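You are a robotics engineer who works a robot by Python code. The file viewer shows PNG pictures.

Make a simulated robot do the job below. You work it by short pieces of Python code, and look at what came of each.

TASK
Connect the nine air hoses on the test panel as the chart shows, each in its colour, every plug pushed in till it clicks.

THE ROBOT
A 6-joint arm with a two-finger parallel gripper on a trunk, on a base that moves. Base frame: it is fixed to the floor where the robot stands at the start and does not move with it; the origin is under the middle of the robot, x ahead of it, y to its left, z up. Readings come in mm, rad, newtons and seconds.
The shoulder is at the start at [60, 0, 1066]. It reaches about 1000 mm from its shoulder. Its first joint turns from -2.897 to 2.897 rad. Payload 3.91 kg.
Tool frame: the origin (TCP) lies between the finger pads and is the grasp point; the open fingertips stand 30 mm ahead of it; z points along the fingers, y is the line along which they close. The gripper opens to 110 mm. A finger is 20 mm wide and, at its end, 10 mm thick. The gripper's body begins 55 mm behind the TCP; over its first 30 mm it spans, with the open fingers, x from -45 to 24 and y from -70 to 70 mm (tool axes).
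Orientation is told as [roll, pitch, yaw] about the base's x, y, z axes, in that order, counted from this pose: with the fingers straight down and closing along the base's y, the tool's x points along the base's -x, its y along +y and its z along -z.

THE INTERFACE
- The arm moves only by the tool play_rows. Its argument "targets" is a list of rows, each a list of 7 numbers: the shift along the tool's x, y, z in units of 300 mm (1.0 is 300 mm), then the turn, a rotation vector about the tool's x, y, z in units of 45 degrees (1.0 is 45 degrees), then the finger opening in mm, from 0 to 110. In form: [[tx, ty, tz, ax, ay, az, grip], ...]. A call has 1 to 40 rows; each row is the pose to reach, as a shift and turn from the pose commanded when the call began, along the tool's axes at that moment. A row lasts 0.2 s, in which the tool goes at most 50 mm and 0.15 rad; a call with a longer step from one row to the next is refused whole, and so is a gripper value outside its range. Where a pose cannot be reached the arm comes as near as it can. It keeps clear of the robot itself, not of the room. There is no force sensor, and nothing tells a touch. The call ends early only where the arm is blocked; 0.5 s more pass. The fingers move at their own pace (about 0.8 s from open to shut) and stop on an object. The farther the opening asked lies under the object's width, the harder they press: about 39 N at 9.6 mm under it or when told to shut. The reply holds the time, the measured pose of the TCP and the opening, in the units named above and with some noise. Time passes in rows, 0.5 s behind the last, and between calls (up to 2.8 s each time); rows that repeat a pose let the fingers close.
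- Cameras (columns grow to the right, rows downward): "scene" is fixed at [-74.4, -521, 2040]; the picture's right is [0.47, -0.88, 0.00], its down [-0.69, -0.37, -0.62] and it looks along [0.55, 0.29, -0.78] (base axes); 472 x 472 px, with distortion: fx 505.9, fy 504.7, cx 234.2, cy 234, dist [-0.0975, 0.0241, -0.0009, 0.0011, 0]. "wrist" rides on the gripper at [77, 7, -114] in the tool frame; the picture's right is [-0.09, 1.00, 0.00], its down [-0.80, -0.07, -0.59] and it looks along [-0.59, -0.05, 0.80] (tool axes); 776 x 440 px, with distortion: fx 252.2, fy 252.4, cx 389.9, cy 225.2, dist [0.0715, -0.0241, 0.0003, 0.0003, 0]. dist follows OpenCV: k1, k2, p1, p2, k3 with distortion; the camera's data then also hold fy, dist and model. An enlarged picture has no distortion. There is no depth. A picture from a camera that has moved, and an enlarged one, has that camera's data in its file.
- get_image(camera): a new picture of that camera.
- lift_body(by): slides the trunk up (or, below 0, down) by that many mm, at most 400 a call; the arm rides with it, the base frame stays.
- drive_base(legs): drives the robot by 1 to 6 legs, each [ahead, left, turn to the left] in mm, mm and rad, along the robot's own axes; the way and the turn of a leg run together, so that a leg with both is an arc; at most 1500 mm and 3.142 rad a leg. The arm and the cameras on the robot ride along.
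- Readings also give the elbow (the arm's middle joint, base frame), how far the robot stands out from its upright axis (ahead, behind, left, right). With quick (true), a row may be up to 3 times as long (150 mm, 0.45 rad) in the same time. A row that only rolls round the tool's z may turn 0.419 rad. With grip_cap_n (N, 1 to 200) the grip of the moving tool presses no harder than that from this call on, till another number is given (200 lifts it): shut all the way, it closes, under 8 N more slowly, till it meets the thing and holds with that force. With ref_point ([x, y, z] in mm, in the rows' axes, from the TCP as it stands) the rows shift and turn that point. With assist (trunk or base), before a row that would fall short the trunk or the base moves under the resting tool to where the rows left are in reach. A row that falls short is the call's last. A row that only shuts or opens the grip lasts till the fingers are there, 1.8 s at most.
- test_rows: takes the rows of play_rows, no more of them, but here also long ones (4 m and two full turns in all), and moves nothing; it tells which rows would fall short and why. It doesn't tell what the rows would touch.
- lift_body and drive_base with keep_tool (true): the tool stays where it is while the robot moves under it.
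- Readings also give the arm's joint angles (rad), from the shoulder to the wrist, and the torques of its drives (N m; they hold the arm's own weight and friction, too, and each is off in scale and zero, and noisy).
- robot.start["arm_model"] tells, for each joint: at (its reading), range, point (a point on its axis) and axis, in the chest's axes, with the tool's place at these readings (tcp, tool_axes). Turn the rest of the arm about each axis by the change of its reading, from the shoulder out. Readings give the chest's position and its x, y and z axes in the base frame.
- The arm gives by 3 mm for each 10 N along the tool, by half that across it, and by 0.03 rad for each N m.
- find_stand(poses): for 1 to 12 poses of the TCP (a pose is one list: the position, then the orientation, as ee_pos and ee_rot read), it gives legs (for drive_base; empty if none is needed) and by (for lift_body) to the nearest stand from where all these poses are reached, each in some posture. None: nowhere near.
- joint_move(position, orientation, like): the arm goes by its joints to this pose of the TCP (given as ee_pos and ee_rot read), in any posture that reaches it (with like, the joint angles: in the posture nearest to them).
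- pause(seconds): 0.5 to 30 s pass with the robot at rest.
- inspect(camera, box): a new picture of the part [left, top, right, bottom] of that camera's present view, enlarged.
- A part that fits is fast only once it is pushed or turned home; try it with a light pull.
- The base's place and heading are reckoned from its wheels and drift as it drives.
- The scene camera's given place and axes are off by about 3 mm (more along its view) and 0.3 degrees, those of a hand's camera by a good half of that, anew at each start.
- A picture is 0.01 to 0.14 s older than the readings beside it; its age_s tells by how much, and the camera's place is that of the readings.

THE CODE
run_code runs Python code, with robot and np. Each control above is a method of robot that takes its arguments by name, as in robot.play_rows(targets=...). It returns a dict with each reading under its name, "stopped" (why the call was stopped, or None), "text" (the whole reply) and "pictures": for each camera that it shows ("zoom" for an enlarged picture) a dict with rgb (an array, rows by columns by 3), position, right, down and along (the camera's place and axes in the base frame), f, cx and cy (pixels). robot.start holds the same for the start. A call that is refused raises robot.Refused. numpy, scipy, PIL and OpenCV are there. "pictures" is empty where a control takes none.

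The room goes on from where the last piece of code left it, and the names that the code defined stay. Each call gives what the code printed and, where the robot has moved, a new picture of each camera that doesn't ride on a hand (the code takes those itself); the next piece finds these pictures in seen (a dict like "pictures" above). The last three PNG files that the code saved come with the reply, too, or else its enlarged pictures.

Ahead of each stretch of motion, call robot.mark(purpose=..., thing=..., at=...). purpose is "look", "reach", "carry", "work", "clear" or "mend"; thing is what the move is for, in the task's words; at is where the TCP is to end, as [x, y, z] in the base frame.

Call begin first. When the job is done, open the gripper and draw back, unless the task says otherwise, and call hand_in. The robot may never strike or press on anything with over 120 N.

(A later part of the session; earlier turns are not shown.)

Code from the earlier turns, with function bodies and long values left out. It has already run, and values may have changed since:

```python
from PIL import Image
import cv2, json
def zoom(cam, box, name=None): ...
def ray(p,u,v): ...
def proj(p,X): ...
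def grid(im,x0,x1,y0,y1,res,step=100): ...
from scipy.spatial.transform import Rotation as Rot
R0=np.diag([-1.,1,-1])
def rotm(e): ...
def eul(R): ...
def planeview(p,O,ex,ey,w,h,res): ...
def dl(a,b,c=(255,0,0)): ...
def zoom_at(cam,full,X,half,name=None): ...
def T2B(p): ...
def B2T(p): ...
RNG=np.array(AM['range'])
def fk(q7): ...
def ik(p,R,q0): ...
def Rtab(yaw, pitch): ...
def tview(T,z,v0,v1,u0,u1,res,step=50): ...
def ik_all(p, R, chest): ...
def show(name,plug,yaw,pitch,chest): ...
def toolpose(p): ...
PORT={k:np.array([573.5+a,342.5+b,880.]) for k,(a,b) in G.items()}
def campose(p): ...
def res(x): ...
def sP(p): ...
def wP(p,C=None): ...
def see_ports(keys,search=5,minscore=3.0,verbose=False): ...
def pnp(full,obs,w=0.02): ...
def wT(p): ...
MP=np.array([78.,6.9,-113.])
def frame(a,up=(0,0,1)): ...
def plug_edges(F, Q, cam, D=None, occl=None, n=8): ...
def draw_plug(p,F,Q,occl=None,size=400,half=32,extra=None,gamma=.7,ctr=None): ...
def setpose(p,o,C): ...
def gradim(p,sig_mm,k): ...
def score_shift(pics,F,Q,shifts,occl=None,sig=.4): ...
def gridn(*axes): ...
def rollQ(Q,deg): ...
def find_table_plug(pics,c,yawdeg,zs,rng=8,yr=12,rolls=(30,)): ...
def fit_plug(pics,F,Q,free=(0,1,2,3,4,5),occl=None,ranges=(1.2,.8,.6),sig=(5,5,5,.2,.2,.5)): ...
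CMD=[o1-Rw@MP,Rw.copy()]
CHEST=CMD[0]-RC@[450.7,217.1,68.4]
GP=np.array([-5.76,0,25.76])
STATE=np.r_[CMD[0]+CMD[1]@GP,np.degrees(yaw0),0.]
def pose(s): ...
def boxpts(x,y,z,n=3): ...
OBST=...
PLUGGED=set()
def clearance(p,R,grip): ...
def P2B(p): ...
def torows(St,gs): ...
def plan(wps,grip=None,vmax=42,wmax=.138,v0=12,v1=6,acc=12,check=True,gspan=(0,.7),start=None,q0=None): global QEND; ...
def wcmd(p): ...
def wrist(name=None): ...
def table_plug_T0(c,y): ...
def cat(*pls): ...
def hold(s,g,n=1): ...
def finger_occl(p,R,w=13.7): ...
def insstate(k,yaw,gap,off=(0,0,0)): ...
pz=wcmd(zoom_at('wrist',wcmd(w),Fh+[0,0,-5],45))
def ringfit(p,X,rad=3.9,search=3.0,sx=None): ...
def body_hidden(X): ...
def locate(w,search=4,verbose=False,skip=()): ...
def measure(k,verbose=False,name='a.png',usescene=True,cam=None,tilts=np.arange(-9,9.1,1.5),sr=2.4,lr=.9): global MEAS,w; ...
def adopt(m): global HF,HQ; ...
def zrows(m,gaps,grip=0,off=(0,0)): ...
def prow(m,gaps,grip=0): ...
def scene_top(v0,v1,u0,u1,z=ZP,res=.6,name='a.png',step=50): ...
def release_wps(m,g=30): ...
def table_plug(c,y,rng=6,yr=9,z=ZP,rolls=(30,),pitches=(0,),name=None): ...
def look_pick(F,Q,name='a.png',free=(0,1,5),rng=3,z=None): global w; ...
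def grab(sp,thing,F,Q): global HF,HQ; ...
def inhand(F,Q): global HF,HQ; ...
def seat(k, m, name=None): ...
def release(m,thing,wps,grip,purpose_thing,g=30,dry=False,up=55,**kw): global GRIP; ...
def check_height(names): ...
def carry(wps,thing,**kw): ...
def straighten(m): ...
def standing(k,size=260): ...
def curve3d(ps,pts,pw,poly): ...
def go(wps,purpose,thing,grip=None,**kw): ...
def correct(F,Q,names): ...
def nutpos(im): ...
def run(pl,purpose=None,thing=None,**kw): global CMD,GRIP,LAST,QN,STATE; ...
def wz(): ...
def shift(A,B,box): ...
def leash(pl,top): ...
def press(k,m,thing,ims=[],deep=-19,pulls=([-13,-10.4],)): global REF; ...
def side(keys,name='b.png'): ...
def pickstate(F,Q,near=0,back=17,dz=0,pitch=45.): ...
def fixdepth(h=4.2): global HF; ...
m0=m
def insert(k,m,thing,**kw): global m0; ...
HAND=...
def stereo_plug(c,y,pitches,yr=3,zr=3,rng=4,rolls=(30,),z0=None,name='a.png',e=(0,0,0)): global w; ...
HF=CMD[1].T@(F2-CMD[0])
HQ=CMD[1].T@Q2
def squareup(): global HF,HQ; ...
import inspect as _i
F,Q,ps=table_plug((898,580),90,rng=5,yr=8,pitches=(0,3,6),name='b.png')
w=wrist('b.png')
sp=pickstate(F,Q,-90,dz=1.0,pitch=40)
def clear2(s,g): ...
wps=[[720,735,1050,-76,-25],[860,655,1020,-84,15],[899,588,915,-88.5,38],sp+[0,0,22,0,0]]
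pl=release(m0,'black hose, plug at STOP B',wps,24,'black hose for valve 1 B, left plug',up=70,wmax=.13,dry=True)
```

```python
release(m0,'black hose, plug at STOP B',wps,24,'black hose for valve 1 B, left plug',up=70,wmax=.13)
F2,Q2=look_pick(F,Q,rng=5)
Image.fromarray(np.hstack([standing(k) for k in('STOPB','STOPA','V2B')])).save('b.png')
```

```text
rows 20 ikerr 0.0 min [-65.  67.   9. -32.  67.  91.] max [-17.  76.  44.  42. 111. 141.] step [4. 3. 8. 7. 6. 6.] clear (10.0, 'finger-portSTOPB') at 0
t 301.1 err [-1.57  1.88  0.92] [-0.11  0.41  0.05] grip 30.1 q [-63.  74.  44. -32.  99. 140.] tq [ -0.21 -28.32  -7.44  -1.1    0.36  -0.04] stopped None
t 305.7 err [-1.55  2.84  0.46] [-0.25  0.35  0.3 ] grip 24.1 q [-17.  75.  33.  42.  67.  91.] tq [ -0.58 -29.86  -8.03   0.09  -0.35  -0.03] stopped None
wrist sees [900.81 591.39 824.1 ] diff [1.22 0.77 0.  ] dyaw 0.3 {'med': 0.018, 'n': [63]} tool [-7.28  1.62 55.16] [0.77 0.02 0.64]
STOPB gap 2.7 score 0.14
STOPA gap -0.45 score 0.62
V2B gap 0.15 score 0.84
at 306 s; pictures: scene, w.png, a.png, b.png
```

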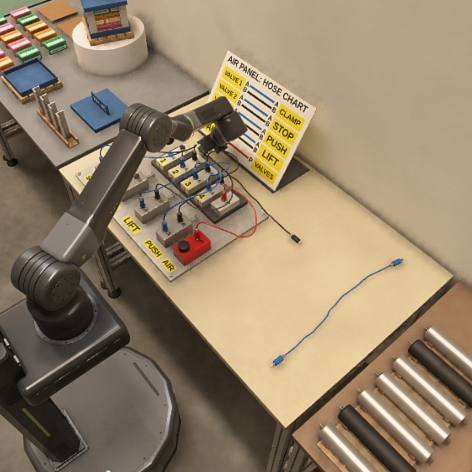

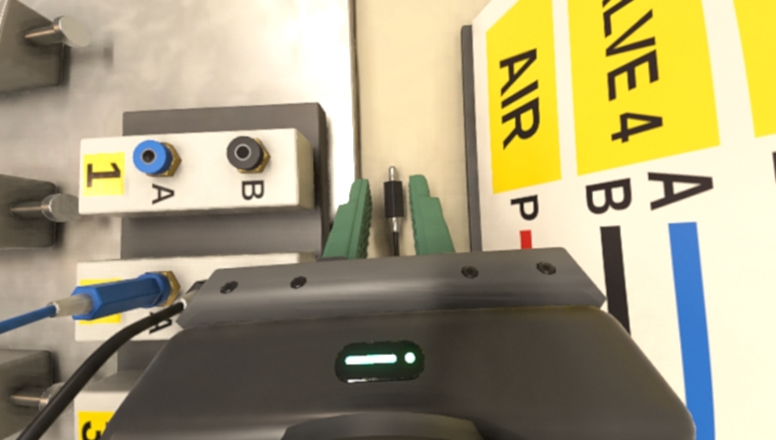

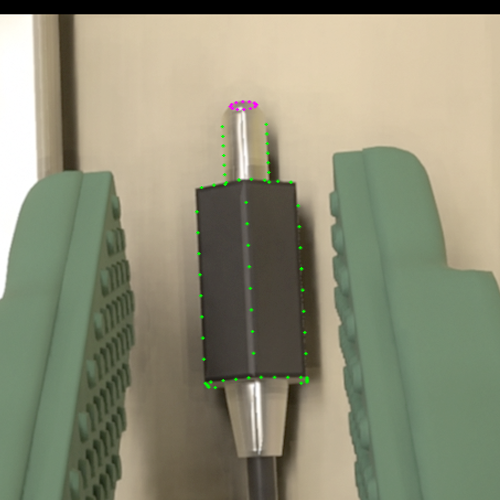

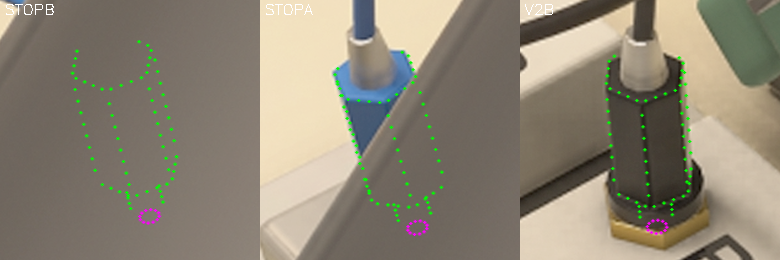

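```python
o,C=locate(w,verbose=True)
print(o-(CMD[0]+CMD[1]@MP))
F3,Q3=stereo_plug(F2-13*Q2[:,2],90.5,(0,3),name='a.png')
print(F3-F2)
```

```text
V1A [1.94 0.73 0.  ] 3.91 6.27
V1B [1.37 0.67 0.  ] 3.85 5.85
cam ['V1A', 'V1B'] [-0.27 -0.97  1.16] [-0.02  0.09  0.1 ] res 0.0
[-0.27 -0.97  1.16]
F [900.81 591.81 824.7 ] dir 89.6 tilt -3.7 2.020233099638098 (30, 0) {'med': 0.075, 'n': [64, 16]} tip z 825.4816607860888
[0.   0.41 0.6 ]
at 306 s; pictures: a.png
```

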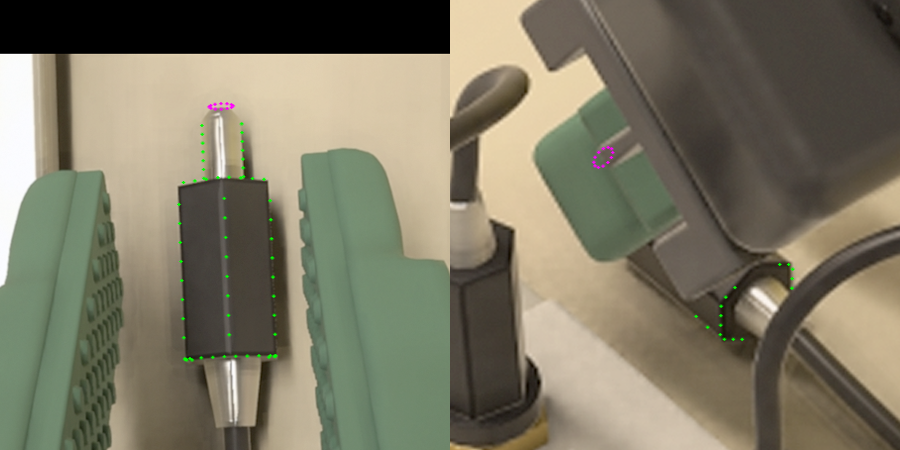

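```python
sp=pickstate(F2,Q2,-90,dz=0.3,pitch=40); sp[3]=-89.0
print(sp,clear2(sp,24)[:3])
grab(sp,'black hose for valve 1 B, left plug',F2,Q2)
print(HF,HQ[:,2])
```

```text
[900.95 574.39 824.9  -89.    40.  ] [('valves', 5.0), ('portV2B', 13.1), ('chart1', 13.9)]
t 307.3 err [0.06 0.72 1.36] [ 0.17 -0.04 -0.22] grip 14.2 q [-17.  77.  32.  43.  65.  90.] tq [ -0.58 -26.22  -7.09  -0.43  -0.24  -0.02] stopped None
wrist sees [900.67 591.59 824.1 ] diff [-0.14  0.19  0.  ] dyaw -0.9 {'med': 0.056, 'n': [71]} tool [ 6.9   0.02 37.42] [0.77 0.03 0.64]
[ 6.9   0.02 37.42] [0.77 0.03 0.64]
at 307 s; pictures: scene, w.png, a.png
```

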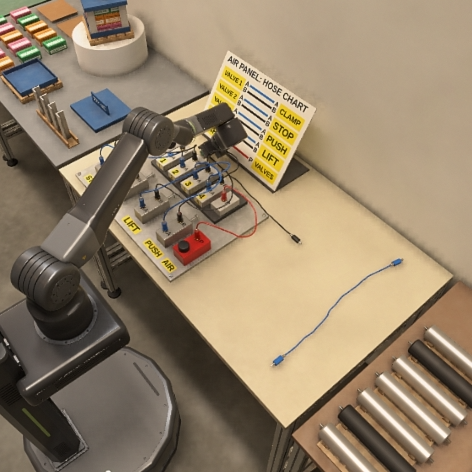

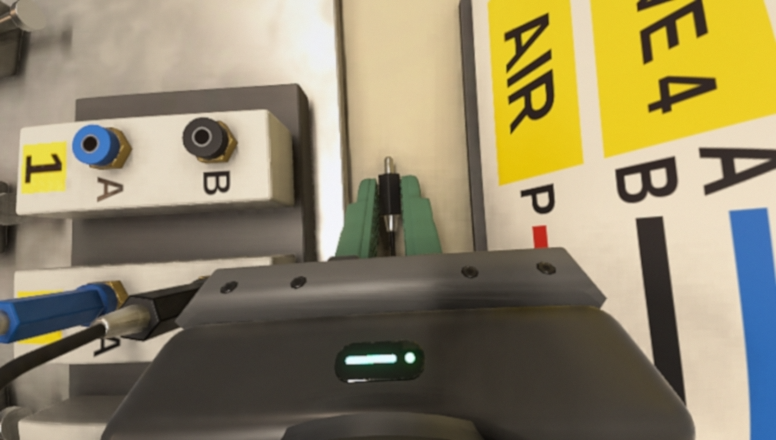

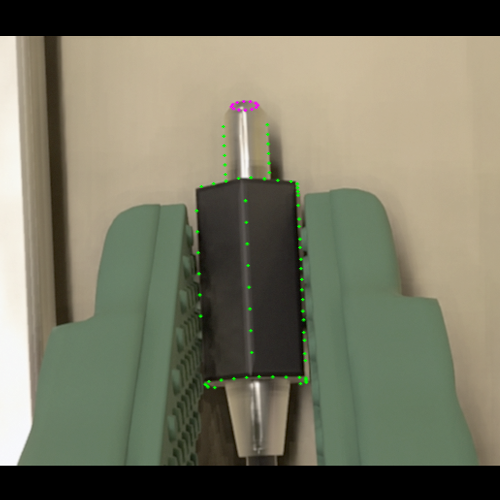

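```python
squareup(); fixdepth()
si=insstate('V1B',-64,5,off=(0,-2.8,2.5)); print(si)
for wps in ([[912,582,880,-89,39],[945,640,975,-80,28],[940,690,1015,-66,0],[865,645,990,-63,-38],si+[0,0,35,0,0],si],
            [[912,582,880,-89,39],[945,640,975,-78,30],[935,680,1000,-60,5],[865,640,985,-60,-36],si+[0,0,35,0,0],si]):
    pl=plan(wps,grip=0,wmax=.13)
    print(robot.test_rows(targets=torows(*pl))['text'][:200])
    for s in pl[0][::2]: print(s.round(),clear2(s,14)[:2])
```

```text
inhand [ 6.47 -0.24 38.33]
[822.94 596.4  916.95 -64.   -50.  ]
rows 20 ikerr 68.2 min [-46.  74.   2. -46.  65.  90.] max [-17.  85.  38.  43. 103. 121.] step [ 3.  8. 22.  7.  9.  9.] clear (16.0, 'hand-portV2B') at 0
would fall short: row 5, 6, 7, 8, 9, 10, 11, 12, 13, 14 (row 5: joint 3 at its end (1 is at the shoulder); short by 20.0 mm and 0.052 rad; another posture of the arm reaches the last pose; with assist
[904. 575. 842. -89.  40.] [('portV2B', 16.0), ('chart1', 16.6)]
[920. 591. 905. -88.  38.] [('chart2', 30.5), ('chart3', 31.1)]
[944. 633. 967. -81.  30.] [('chart4', 21.2), ('chart5', 36.8)]
[944. 667. 999. -73.  18.] [('chart5', 37.3), ('chart4', 44.4)]
[ 941.  688. 1014.  -67.    5.] [('chart5', 47.2), ('chart6', 63.5)]
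[ 930.  686. 1013.  -65.  -10.] [('chart5', 66.9), ('chart4', 80.1)]
[ 902.  670. 1004.  -64.  -24.] [('chart4', 101.1), ('chart5', 103.5)]
[864. 644. 989. -63. -38.] [('chart4', 135.8), ('chart3', 139.7)]
[827. 602. 963. -64. -49.] [('portV1A', 123.5), ('valves', 125.9)]
[823. 596. 926. -64. -50.] [('valves', 87.6), ('portV1A', 88.8)]
rows 21 ikerr 58.7 min [-46.  74.   2. -46.  65.  90.] max [-17.  83.  38.  43. 101. 121.] step [ 2.  5. 15.  7.  9.  7.] clear (15.9, 'hand-portV2B') at 0
would fall short: row 5, 6, 7, 8, 9, 10, 11, 12, 13, 14, 15 (row 5: joint 3 at its end (1 is at the shoulder); short by 18.0 mm and 0.052 rad; another posture of the arm reaches the last pose; with as
[904. 575. 842. -89.  40.] [('portV2B', 15.9), ('chart1', 16.3)]
[920. 590. 903. -88.  38.] [('chart2', 29.1), ('chart3', 31.8)]
[943. 630. 965. -80.  32.] [('chart4', 20.5), ('chart5', 35.7)]
[943. 660. 989. -70.  22.] [('chart4', 31.7), ('chart5', 32.5)]
[938. 677. 998. -62.  11.] [('chart5', 44.4), ('chart4', 51.3)]
[927. 677. 999. -60.  -3.] [('chart5', 65.5), ('chart4', 68.9)]
[905. 666. 995. -60. -17.] [('chart4', 92.4), ('chart5', 98.1)]
[876. 648. 988. -60. -31.] [('chart4', 123.4), ('chart3', 131.6)]
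[842. 617. 974. -62. -44.] [('portV1A', 141.6), ('valves', 145.2)]
[823. 596. 942. -64. -50.] [('portV1A', 102.3), ('valves', 102.8)]
[823. 596. 917. -64. -50.] [('valves', 78.6), ('portV1A', 81.1)]
at 307 s; pictures: scene
```

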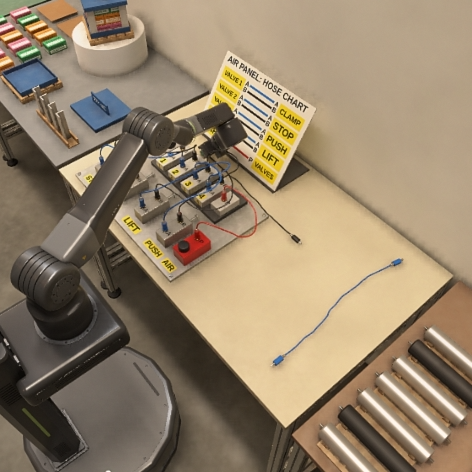

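```python
def pose(s):
    if len(s)>5:
        R=(Rot.from_euler('z',np.radians(s[3]))*Rot.from_euler('x',np.radians(s[5]))*Rot.from_euler('y',np.radians(s[4]))).as_matrix()@R0
    else: R=Rtab(s[3],s[4])
    return np.array(s[:3])-R@GP,R
print(pose([0,0,0,-90,0,20])[1][:,2])
def six(w): return [np.r_[x,0][:6] for x in w]
wps=six([[907,579,865,-90,40,0],[935,620,925,-88,34,15],[945,680,965,-80,6,27],[900,678,985,-70,-26,20],[845,628,975,-64,-45,5],si+[0,0,30,0,0],si])
pl=plan(wps,grip=0,wmax=.13,start=np.r_[STATE,0])
print(robot.test_rows(targets=torows(*pl))['text'][:200])
for s in pl[0][::2]: print(s.round(),clear2(s,14)[:2],clearance(*pose(s),14))
```

```text
[ 0.34  0.   -0.94]
rows 20 ikerr 0.0 min [-46.  69.  12. -46.  53.  90.] max [-17.  79.  38.  43.  91. 121.] step [ 4.  2.  7. 11.  6.  7.] clear (14.5, 'hand-portV2B') at 0
every row is in reach
[903. 575. 842. -90.  40.   0.] [('portV2B', 14.5), ('chart1', 18.0)] (14.5, 'hand-portV2B')
[922. 596. 899. -89.  38.   6.] [('chart2', 32.7), ('chart3', 37.5)] (32.7, 'hand-chart2')
[938. 635. 936. -87.  30.  18.] [('chart3', 46.7), ('chart4', 53.7)] (37.0, 'finger-chart2')
[944. 670. 955. -83.  16.  25.] [('chart4', 62.4), ('chart3', 76.8)] (46.8, 'finger-chart2')
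[942. 680. 970. -78.   0.  27.] [('chart4', 78.4), ('chart5', 88.1)] (51.7, 'finger-chart3')
[921. 679. 981. -73. -15.  24.] [('chart4', 103.7), ('chart5', 110.3)] (74.2, 'finger-chart3')
[892. 676. 985. -69. -29.  18.] [('chart4', 128.2), ('chart3', 137.5)] (103.0, 'finger-chart3')
[860. 646. 980. -65. -41.   9.] [('chart3', 148.2), ('chart4', 149.0)] (100.5, 'finger-portV1B')
[829. 606. 962. -64. -49.   1.] [('portV1A', 122.6), ('valves', 124.5)] (72.4, 'finger-portV1B')
[823. 596. 926. -64. -50.   0.] [('valves', 87.7), ('portV1A', 88.9)] (36.9, 'finger-portV1B')
at 307 s; pictures: scene
```

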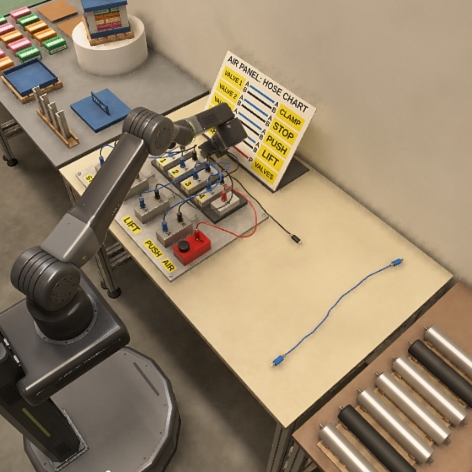

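```python
wps=six([[908,579,865,-89,40,0],[938,622,925,-88,34,16],[952,690,965,-80,8,30],[905,685,985,-70,-26,22],[845,628,975,-64,-45,5],si+[0,0,30,0,0],si])
def carry6(wps,thing,**kw):
    global STATE
    pl=plan(six(wps),grip=0,start=np.r_[STATE,0][:6],**kw)
    t=robot.test_rows(targets=torows(pl[0][:40],pl[1][:40]))['text']
    if 'every row' not in t: print(t); raise RuntimeError('reach')
    run(pl,'carry',thing); STATE=STATE[:5]
carry6(wps,'black hose to valve 1 B',wmax=.13)
m=measure('V1B',True)
im=scene_top(700,1050,-50,800,res=0.8,name='b.png')
```

```text
rows 21 ikerr 0.0 min [-46.  69.  11. -46.  49.  90.] max [-17.  80.  38.  43.  91. 122.] step [ 4.  2.  7. 11.  7.  7.] clear (15.3, 'hand-portV2B') at 0
t 311.9 err [-1.78  2.08 -1.5 ] [-0.11  0.19 -0.06] grip 14.1 q [-46.  76.  39. -46.  88. 121.] tq [ -0.04 -29.88  -8.15  -1.06   0.17  -0.06] stopped None
V1A [ 1.34 -9.18  0.  ] 4.02 6.26
V1B [ 3.27 -9.36  0.  ] 3.96 2.8
cam ['V1A', 'V1B'] [-0.79  3.38 -1.83] [0.16 0.06 0.04] res 0.01
tool err [-0.72  3.45 -2.23] | pred tip [-0.75  0.77  5.2 ] | search 2.06 1.5 [-0.6  0.3  0. ] 
FIT tip [-1.    1.63  5.26] tilt [-0.3   1.75] {'med': 0.049, 'n': [76, 60]} inhand [ 6.79 -0.19 37.87] [0.78 0.01 0.62]
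at 312 s; pictures: scene, w.png, a.png, b.png
```

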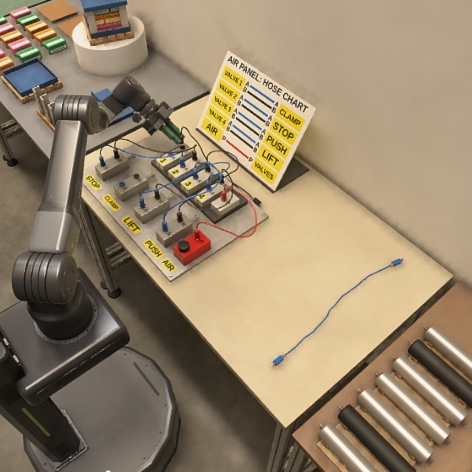

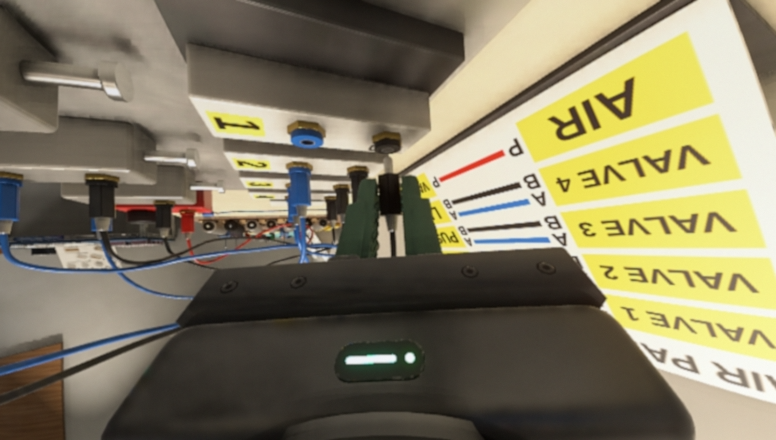

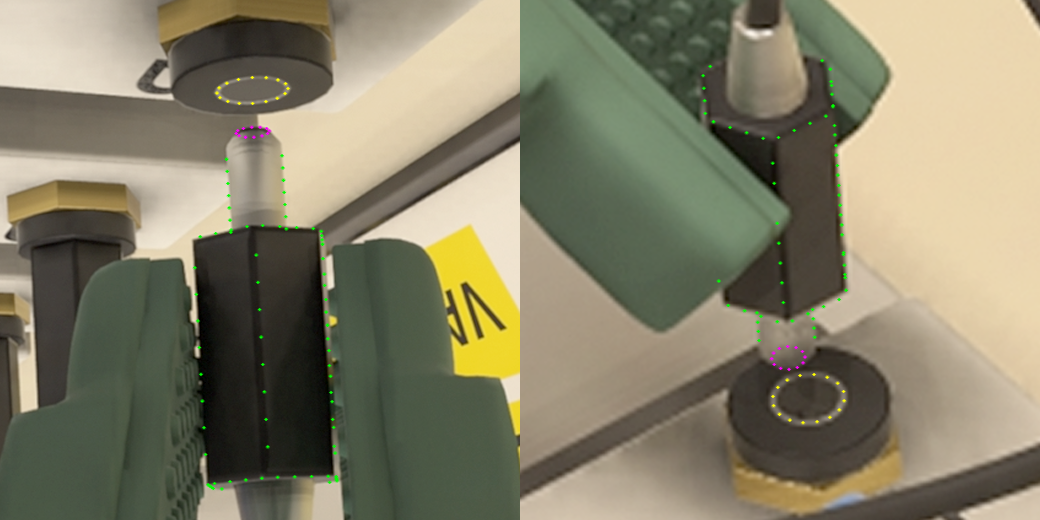

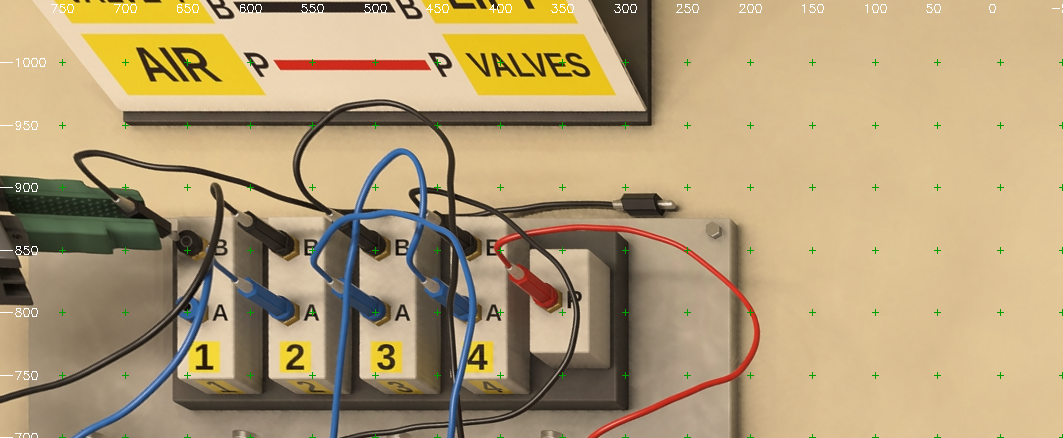

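```python
m['tip'][:2]*=0.85
ok=insert('V1B',straighten(m),'black hose, plug in valve 1 B'); print(ok)
```

```text
pitch -> -51.7 tilt [0.44 0.22]
t 313.0 err [-0.48  2.37  1.81] [0.14 0.15 0.11] grip 14.1 q [-46.  77.  38. -47.  88. 122.] tq [  0.9  -27.43  -7.65  -0.87   0.13  -0.04] stopped None
cam ['V1A'] [-0.2   0.3  -1.01] [ 0.06  0.01 -0.01] res 0.0
tool err [-0.22  0.3  -1.15] | pred tip [ 0.37 -2.99 -3.37] | search 1.8 0.0 [-1.5  0.3 -0.2] 
FIT tip [-0.54 -1.03 -3.29] tilt [0.46 0.61] {'med': 0.081, 'n': [69, 52]} inhand [ 8.01 -0.19 36.2 ] [0.79 0.01 0.62]
gap of body above collar 9.0 score 0.97
t 314.2 err [-0.47  4.15  6.92] [-0.26 -0.2   0.  ] grip 14.1 q [-46.  79.  38. -48.  88. 123.] tq [  1.8  -18.36  -3.7    1.57  -1.54   0.09] stopped None
gap of body above collar -0.6 score 0.77
t 314.8 err [ 0.56  2.47 -1.28] [-0.06  0.17 -0.03] grip 14.1 q [-46.  78.  38. -47.  88. 122.] tq [  0.21 -29.7   -7.66  -1.05  -0.52  -0.05] stopped None
cmd -10.7 MOVED 0.04 match 0.99
gap of body above collar -0.9 score 0.77
True
at 315 s; pictures: scene, w.png, c.png, a.png
```

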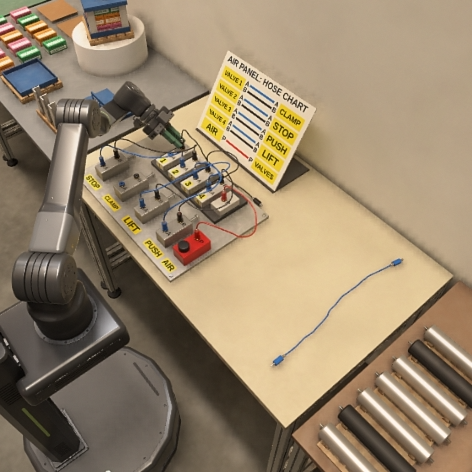

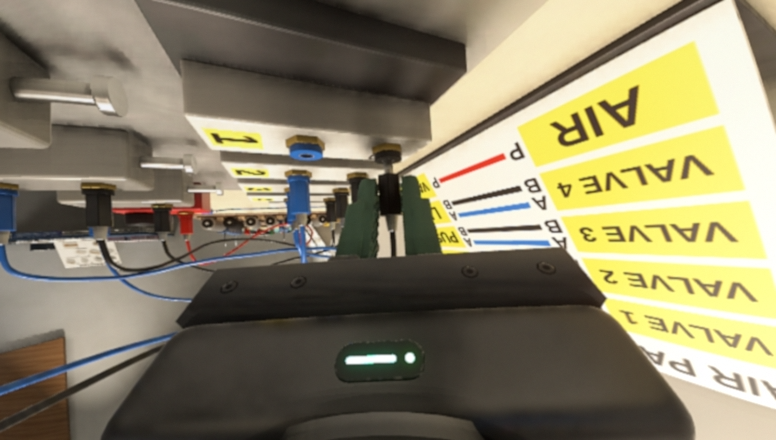

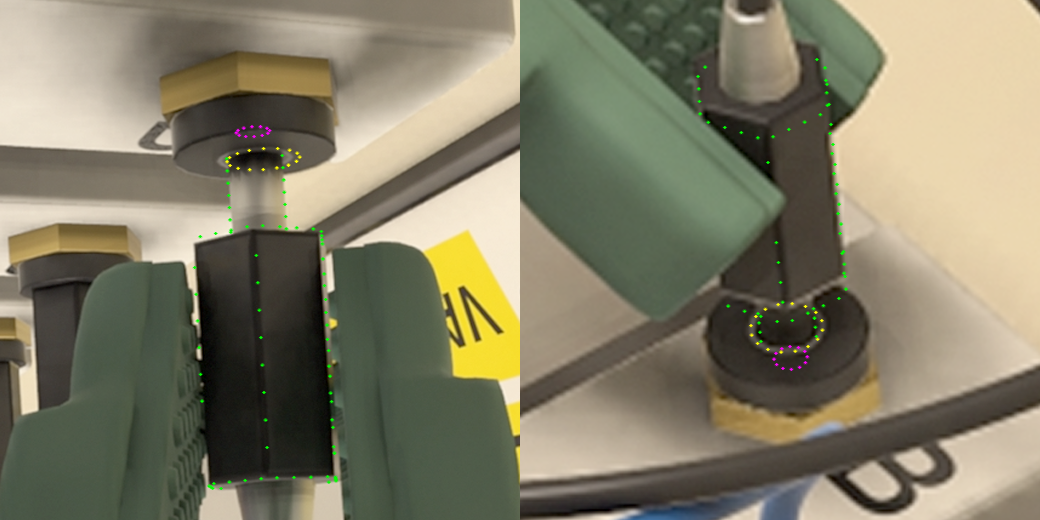

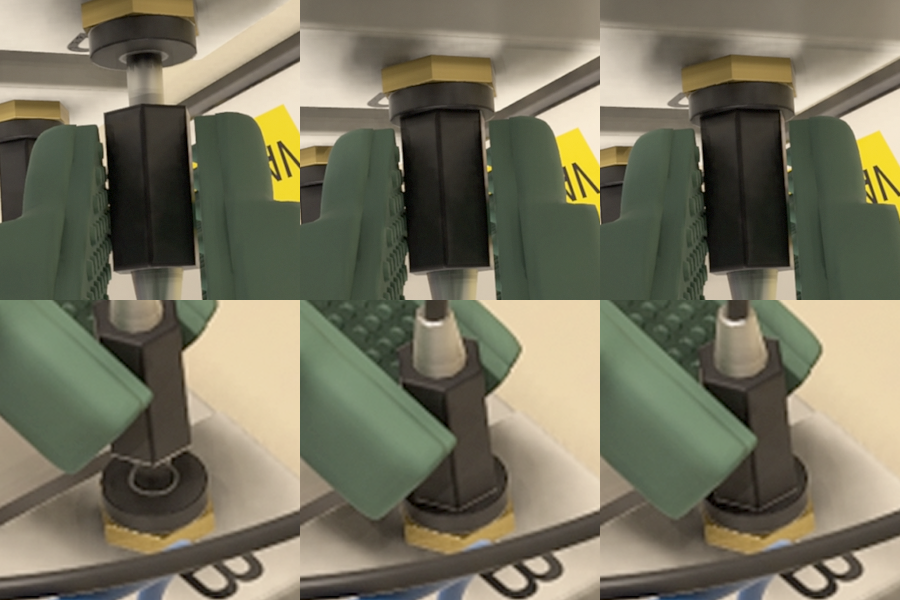

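```python
PLUGGED.add('V1B')
F,Q,ps=table_plug((886,287),-90,rng=4,yr=9,pitches=(0,3,6),name='b.png')
im=scene_top(840,930,190,360,res=0.16,name='a.png',step=10)
Image.fromarray(np.hstack([standing(k) for k in('STOPB','STOPA')])).save('c.png')
```

```text
plug F [886.53 272.36 824.1 ] dir -89.2 score 0.99 roll 30 pitch 0 {'med': 0.06, 'n': [77]}
STOPB gap -0.0 score 0.88
STOPA gap -0.3 score 0.95
at 315 s; pictures: b.png, a.png, c.png
```

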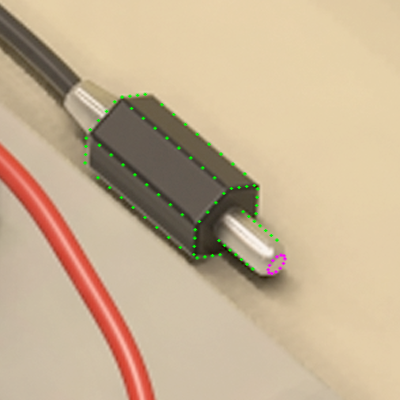

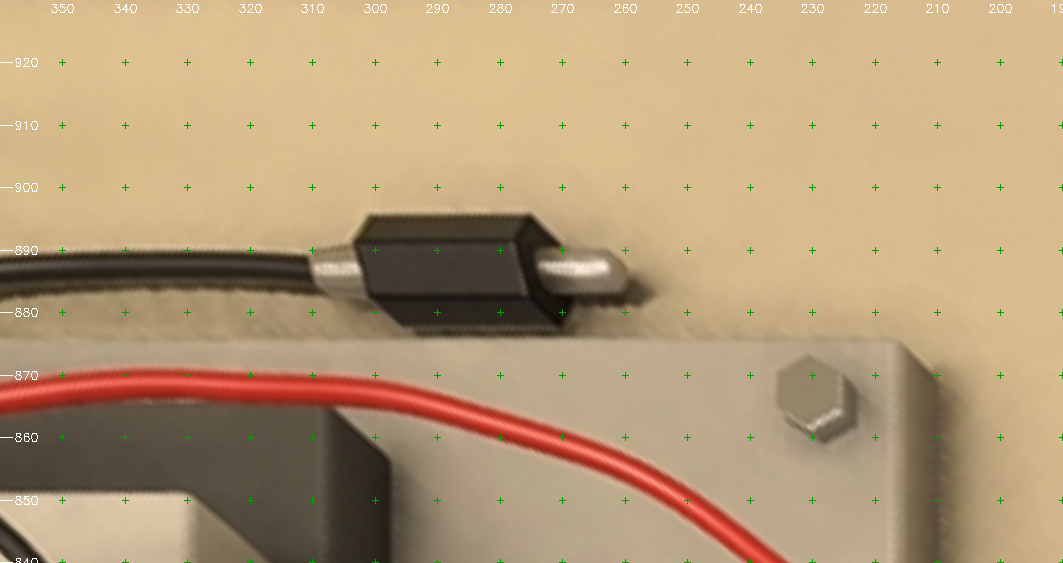

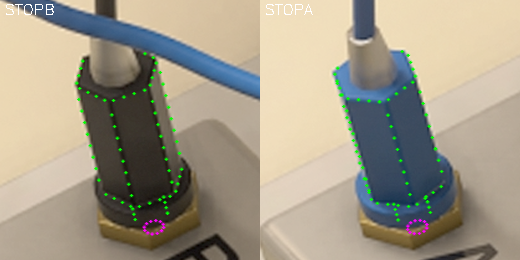

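```python
plan0=plan; run0=run
def plan(wps,start=None,**kw):
    st=STATE if start is None else start
    if len(st)>5 or any(len(x)>5 for x in wps): return plan0(six(wps),start=np.r_[st,0][:6],**kw)
    return plan0(wps,start=start,**kw)
def run(pl,*a,**kw):
    global STATE
    r=run0(pl,*a,**kw)
    if len(STATE)>5 and abs(STATE[5])<1e-6: STATE=STATE[:5]
    return r
sh_=np.array([892,327,825.3,90,40,4.])
print(clear2(sh_,14),clearance(*pose(sh_),14))
wps=[[815,600,1060,-30,-28,0],[850,470,1095,30,0,0],[895,365,1030,75,26,2],[895,330,920,89,38,4],sh_+[0,0,22,0,0,0]]
pl=release(m0,'black hose, plug at valve 1 B',wps,14,'black hose for CLAMP B, free plug',up=70,wmax=.13,dry=True)
for s in pl[0][::2]: print(s.round(),clear2(s,24)[:2])
im=scene_top(800,1000,230,680,res=0.4,name='a.png',step=20)
```

```text
[('portV4B', 7.1), ('valves', 9.2), ('chart1', 20.0), ('portV3B', 21.2), ('plate', 35.7)] (1.1, 'finger-plate')
rows 33 ikerr 0.0 min [-49.  47.  15. -47.  66. -65.] max [-20.  79.  55.   0. 111. 122.] step [ 2.  6.  7.  5.  7. 11.] clear (7.1, 'hand-portV4B') at 32
[818. 608. 910. -64. -52.   0.] [('valves', 74.3), ('portV1B', 75.2)]
[807. 630. 974. -64. -50.   0.] [('portSTOPB', 118.3), ('portV1B', 134.7)]
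[ 807.  627. 1028.  -57.  -42.    0.] [('portSTOPB', 162.8), ('portV1B', 176.9)]
[ 811.  615. 1046.  -44.  -35.    0.] [('portSTOPB', 184.0), ('portV1B', 192.3)]
[ 815.  601. 1060.  -31.  -28.    0.] [('portV2A', 205.3), ('portV1B', 206.0)]
[ 820.  579. 1071.  -17.  -22.    0.] [('portV2A', 215.8), ('portV1B', 219.8)]
[ 828.  551. 1081.   -4.  -16.    0.] [('chart5', 221.5), ('chart6', 225.0)]
[ 836.  519. 1089.   10.  -10.    0.] [('chart5', 206.1), ('chart6', 206.7)]
[ 845.  487. 1094.   23.   -4.    0.] [('chart6', 185.4), ('chart5', 187.5)]
[ 855.  457. 1094.   36.    3.    0.] [('chart6', 164.9), ('chart5', 168.0)]
[ 868.  429. 1084.   48.   10.    0.] [('chart6', 138.7), ('chart5', 141.2)]
[ 883.  401. 1066.   60.   16.    1.] [('chart5', 111.6), ('chart6', 114.5)]
[ 894.  374. 1041.   71.   23.    2.] [('chart5', 87.9), ('chart6', 97.6)]
[895. 349. 999.  81.  31.   3.] [('chart4', 72.1), ('chart5', 82.2)]
[895. 331. 927.  89.  38.   4.] [('chart3', 53.7), ('chart2', 58.0)]
[894. 327. 873.  90.  40.   4.] [('portV4B', 11.7), ('chart2', 37.1)]
[892. 327. 847.  90.  40.   4.] [('portV4B', 7.1), ('valves', 21.6)]
at 315 s; pictures: scene, a.png
```

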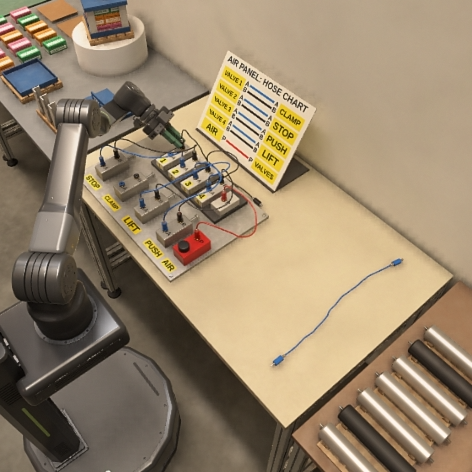

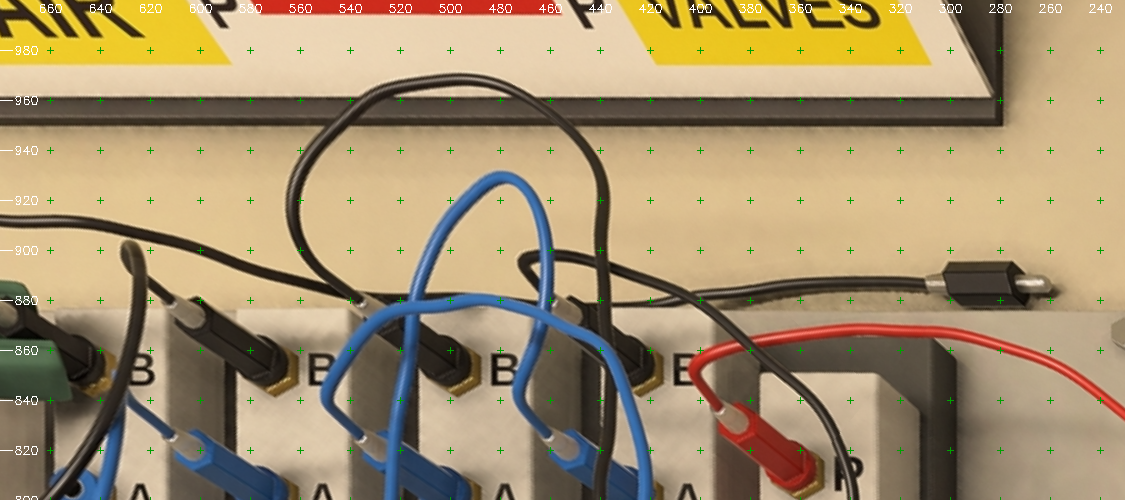

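```python
wps=[[815,600,1060,-30,-28,0],[860,470,1095,30,0,4],[922,365,1035,75,26,6],[913,330,925,89,38,4],sh_+[0,0,20,0,0,0]]
pl=release(m0,'black hose, plug at valve 1 B',wps,14,'black hose for CLAMP B, free plug',up=70,wmax=.13,dry=True)
print(min(clear2(s,14)[0][1] for s in pl[0][:-2]))
release(m0,'black hose, plug at valve 1 B',wps,14,'black hose for CLAMP B, free plug',up=70,wmax=.13)
F2,Q2=look_pick(F,Q,rng=5)
pz=wcmd(zoom_at('wrist',wcmd(w),np.array([886,305,824.]),70))
Image.fromarray(pz['rgb']).save('b.png')
```

```text
rows 34 ikerr 22.9 min [-49.  47.   2. -47.  65. -72.] max [-18.  80.  55.   4. 115. 122.] step [ 3.  6. 14.  5. 10. 11.] clear (7.1, 'hand-portV4B') at 33
would fall short: row 22, 23, 24, 25, 26, 27 (row 22: joint 5 at its end (1 is at the shoulder); short by 9.0 mm and 0.07 rad; another posture of the arm reaches the last pose; with assist the robot looks for a place from which the rows are in reach)
Traceback (most recent call last):
  File "code139", line 2, in <module>
    pl=release(m0,'black hose, plug at valve 1 B',wps,14,'black hose for CLAMP B, free plug',up=70,wmax=.13,dry=True)
  File "code40", line 8, in release
    if 'every row' not in t: print(t); raise RuntimeError('reach')
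                                       ^^^^^^^^^^^^^^^^^^^^^^^^^^^
RuntimeError: reach
at 315 s; pictures: scene
```

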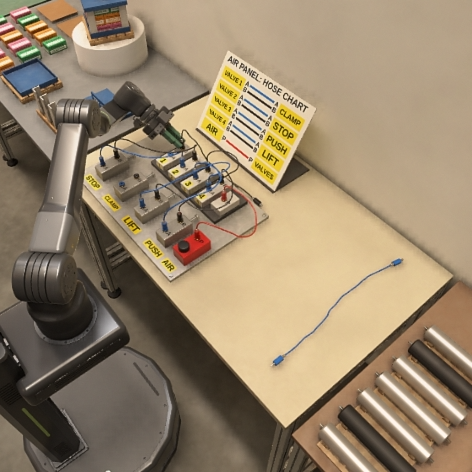

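```python
wps=[[815,600,1060,-30,-28,0],[860,470,1085,28,-8,0],[915,365,1030,72,14,-5],[912,332,935,88,33,2],sh_+[0,0,20,0,0,0]]
pl=release(m0,'black hose, plug at valve 1 B',wps,14,'black hose for CLAMP B, free plug',up=70,wmax=.13,dry=True)
for s in pl[0][-12:]: print(s.round(),clear2(s,24)[:2])
```

```text
rows 33 ikerr 0.0 min [-49.  46.  26. -47.  64. -66.] max [-17.  80.  56.   1.  96. 122.] step [ 3.  6.  7.  4.  7. 11.] clear (7.1, 'hand-portV4B') at 32
[ 900.  400. 1061.   57.    5.   -3.] [('chart5', 110.7), ('chart6', 111.0)]
[ 908.  386. 1050.   63.    8.   -4.] [('chart5', 96.7), ('chart6', 100.8)]
[ 914.  372. 1038.   69.   12.   -5.] [('chart5', 84.8), ('chart6', 94.8)]
[ 915.  360. 1023.   74.   16.   -5.] [('chart5', 77.2), ('chart4', 89.7)]
[ 915.  351. 1005.   79.   21.   -3.] [('chart4', 72.3), ('chart5', 73.9)]
[914. 342. 982.  83.  25.  -1.] [('chart4', 58.1), ('chart5', 73.0)]
[913. 335. 956.  86.  30.   1.] [('chart3', 51.5), ('chart4', 55.1)]
[911. 331. 922.  88.  34.   2.] [('chart3', 39.2), ('chart2', 50.5)]
[905. 329. 893.  89.  37.   3.] [('chart2', 28.9), ('portV4B', 35.7)]
[899. 327. 870.  90.  39.   4.] [('portV4B', 15.4), ('chart2', 31.4)]
[895. 327. 854.  90.  40.   4.] [('portV4B', 9.9), ('portV3B', 27.1)]
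[892. 327. 845.  90.  40.   4.] [('portV4B', 7.1), ('valves', 20.2)]
at 315 s; pictures: scene
```

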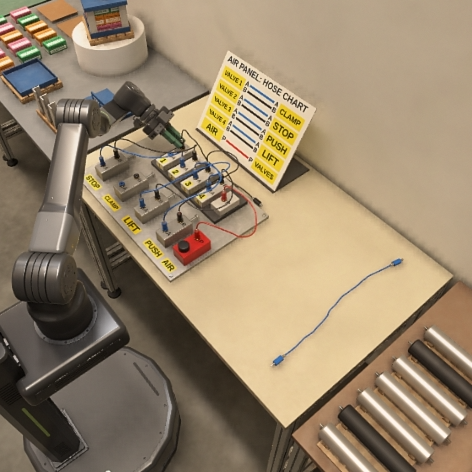

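```python
release(m0,'black hose, plug at valve 1 B',wps,14,'black hose for CLAMP B, free plug',up=70,wmax=.13)
F2,Q2=look_pick(F,Q,rng=5)
pz=wcmd(zoom_at('wrist',wcmd(w),np.array([886,305,824.]),60))
Image.fromarray(pz['rgb']).save('b.png')
```

```text
rows 33 ikerr 0.0 min [-49.  46.  26. -47.  64. -66.] max [-17.  80.  56.   1.  96. 122.] step [ 3.  6.  7.  4.  7. 11.] clear (7.1, 'hand-portV4B') at 32
t 315.8 err [-0.59  2.65 -0.68] [-0.12  0.3  -0.03] grip 29.9 q [-46.  79.  38. -47.  88. 122.] tq [ -0.1  -29.63  -7.46  -1.13   0.17   0.  ] stopped None
t 322.9 err [ 0.34  1.24 -0.48] [ 0.22  0.23 -0.06] grip 14.4 q [-21.  79.  37. -36.  85. -61.] tq [  0.09 -29.4   -7.86  -0.9    0.01  -0.04] stopped None
wrist sees [885.37 269.88 824.1 ] diff [-1.16 -2.48  0.  ] dyaw -2.0 {'med': 0.05, 'n': [72]} tool [24.11  5.14 79.03] [0.76 0.02 0.64]
at 323 s; pictures: scene, w.png, a.png, b.png
```

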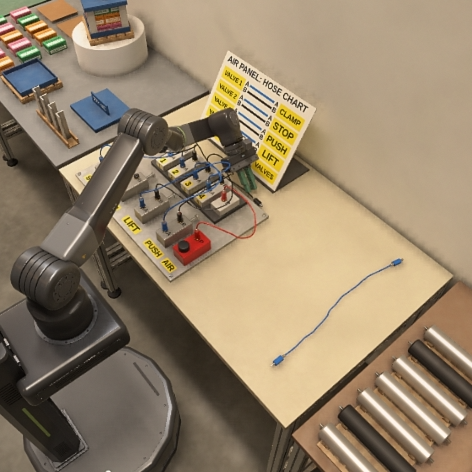

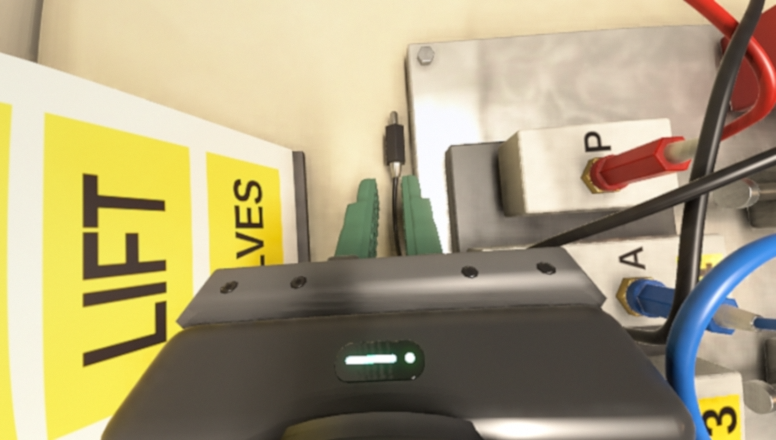

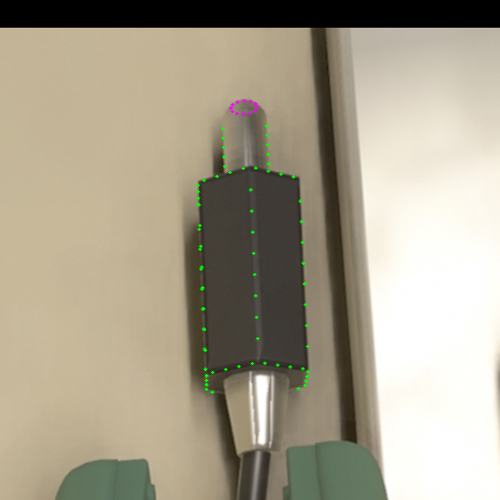

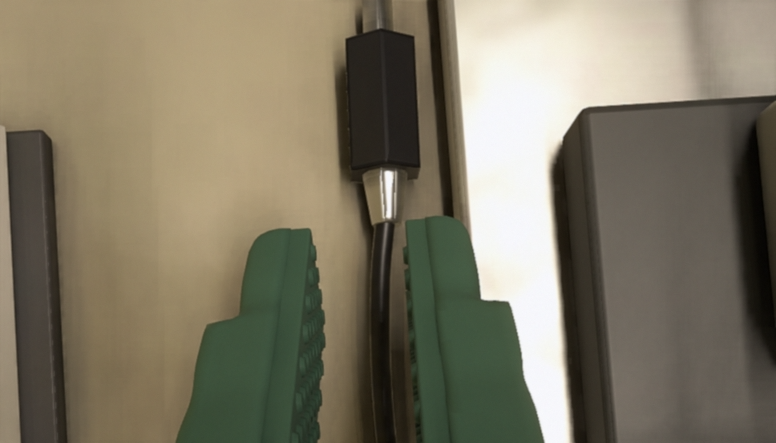

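```python
def pv(p,z,v0,v1,u0,u1,res=.08):
    nu=int((u1-u0)/res); nv=int((v1-v0)/res)
    Vv,Uu=np.meshgrid(v1-np.arange(nv)*res,u0+np.arange(nu)*res)
    X=np.stack([Vv,Uu,np.full_like(Vv,z)],-1).reshape(-1,3); uv=proj(p,X).reshape(nu,nv,2).astype(np.float32)
    im=cv2.remap(p['rgb'],uv[...,0],uv[...,1],cv2.INTER_CUBIC); im=np.clip((im/255.)**.75*255,0,255).astype(np.uint8).copy()
    for v in range(int(np.ceil(v0/5)*5),int(v1),5):
        x=int((v1-v)/res); cv2.putText(im,str(v),(x-12,12),0,.35,(255,255,0),1)
        for u in range(int(np.ceil(u0/5)*5),int(u1),5): cv2.drawMarker(im,(x,int((u-u0)/res)),(0,255,0),0,5)
    for u in range(int(np.ceil(u0/10)*10),int(u1),10): cv2.putText(im,str(u),(0,int((u-u0)/res)+4),0,.35,(255,255,0),1)
    return im
Image.fromarray(np.hstack([pv(pz,z,862,900,275,345) for z in(822,829.5)])).save('a.png')
# finger outline: pixel columns at the tip
for uv in [(406,222),(467,232),(478,298),(406,298),(312,232),(250,250)]:
    r_=ray(pz,*uv) if True else None
    print(uv,r_)
print(CMD[0],pz['position'])
```

```text
(406, 222) (array([ 896.29,  352.03, 1005.53]), array([-0.07, -0.25, -0.97]))
(467, 232) (array([ 896.29,  352.03, 1005.53]), array([-0.14, -0.23, -0.96]))
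(478, 298) (array([ 896.29,  352.03, 1005.53]), array([-0.15, -0.16, -0.98]))
(406, 298) (array([ 896.29,  352.03, 1005.53]), array([-0.07, -0.17, -0.98]))
(312, 232) (array([ 896.29,  352.03, 1005.53]), array([ 0.03, -0.24, -0.97]))
(250, 250) (array([ 896.29,  352.03, 1005.53]), array([ 0.09, -0.23, -0.97]))
[893.63 339.15 868.68] [ 896.29  352.03 1005.53]
at 323 s; pictures: a.png
```

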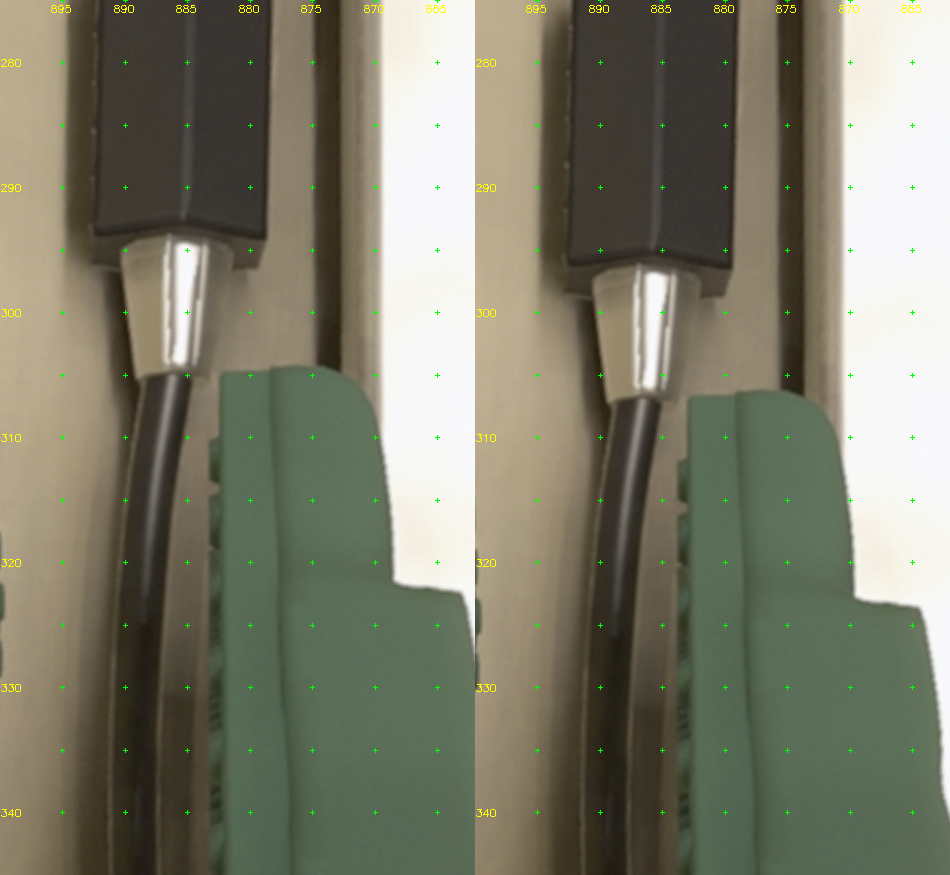

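```python
a=np.array([891.8,325,825.2,90,40,4.])
pl=plan([a],v0=8,v1=4,check=False)
run(pl,'reach','black hose, just behind its free plug')
w=wrist(); pz=wcmd(zoom_at('wrist',wcmd(w),np.array([886,305,824.]),60)); Image.fromarray(pz['rgb']).save('b.png')
```

```text
t 323.8 err [-1.16  2.12  1.62] [ 0.22  0.23 -0.06] grip 14.3 q [-21.  81.  37. -36.  84. -60.] tq [ -0.36 -27.96  -7.34  -0.81  -0.15   0.05] stopped None
at 324 s; pictures: scene, b.png
```

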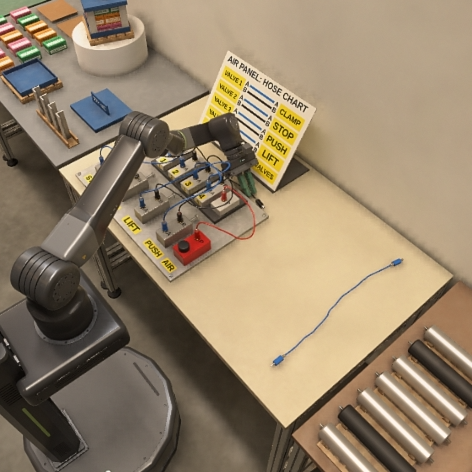

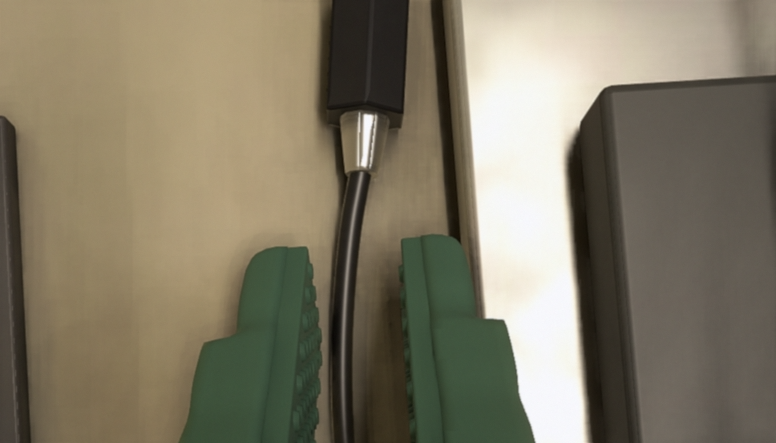

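```python
F3,Q3,_=table_plug((890,286),-92,rng=5,yr=9,pitches=(0,3,6),name='b.png')
F2,Q2=look_pick(F3,Q3,rng=4)
Image.fromarray(np.hstack([pv(pz,z,862,910,275,345) for z in(822,)])).save('c.png')
```

```text
plug F [887.7  268.25 824.1 ] dir -91.7 score 0.66 roll 30 pitch 6 {'med': 0.065, 'n': [58]}
wrist sees [887.15 264.9  824.1 ] diff [-0.56 -3.35  0.  ] dyaw -0.2 {'med': 0.043, 'n': [31]} tool [39.36  4.56 65.48] [0.69 0.02 0.72]
at 324 s; pictures: w.png, a.png, c.png
```

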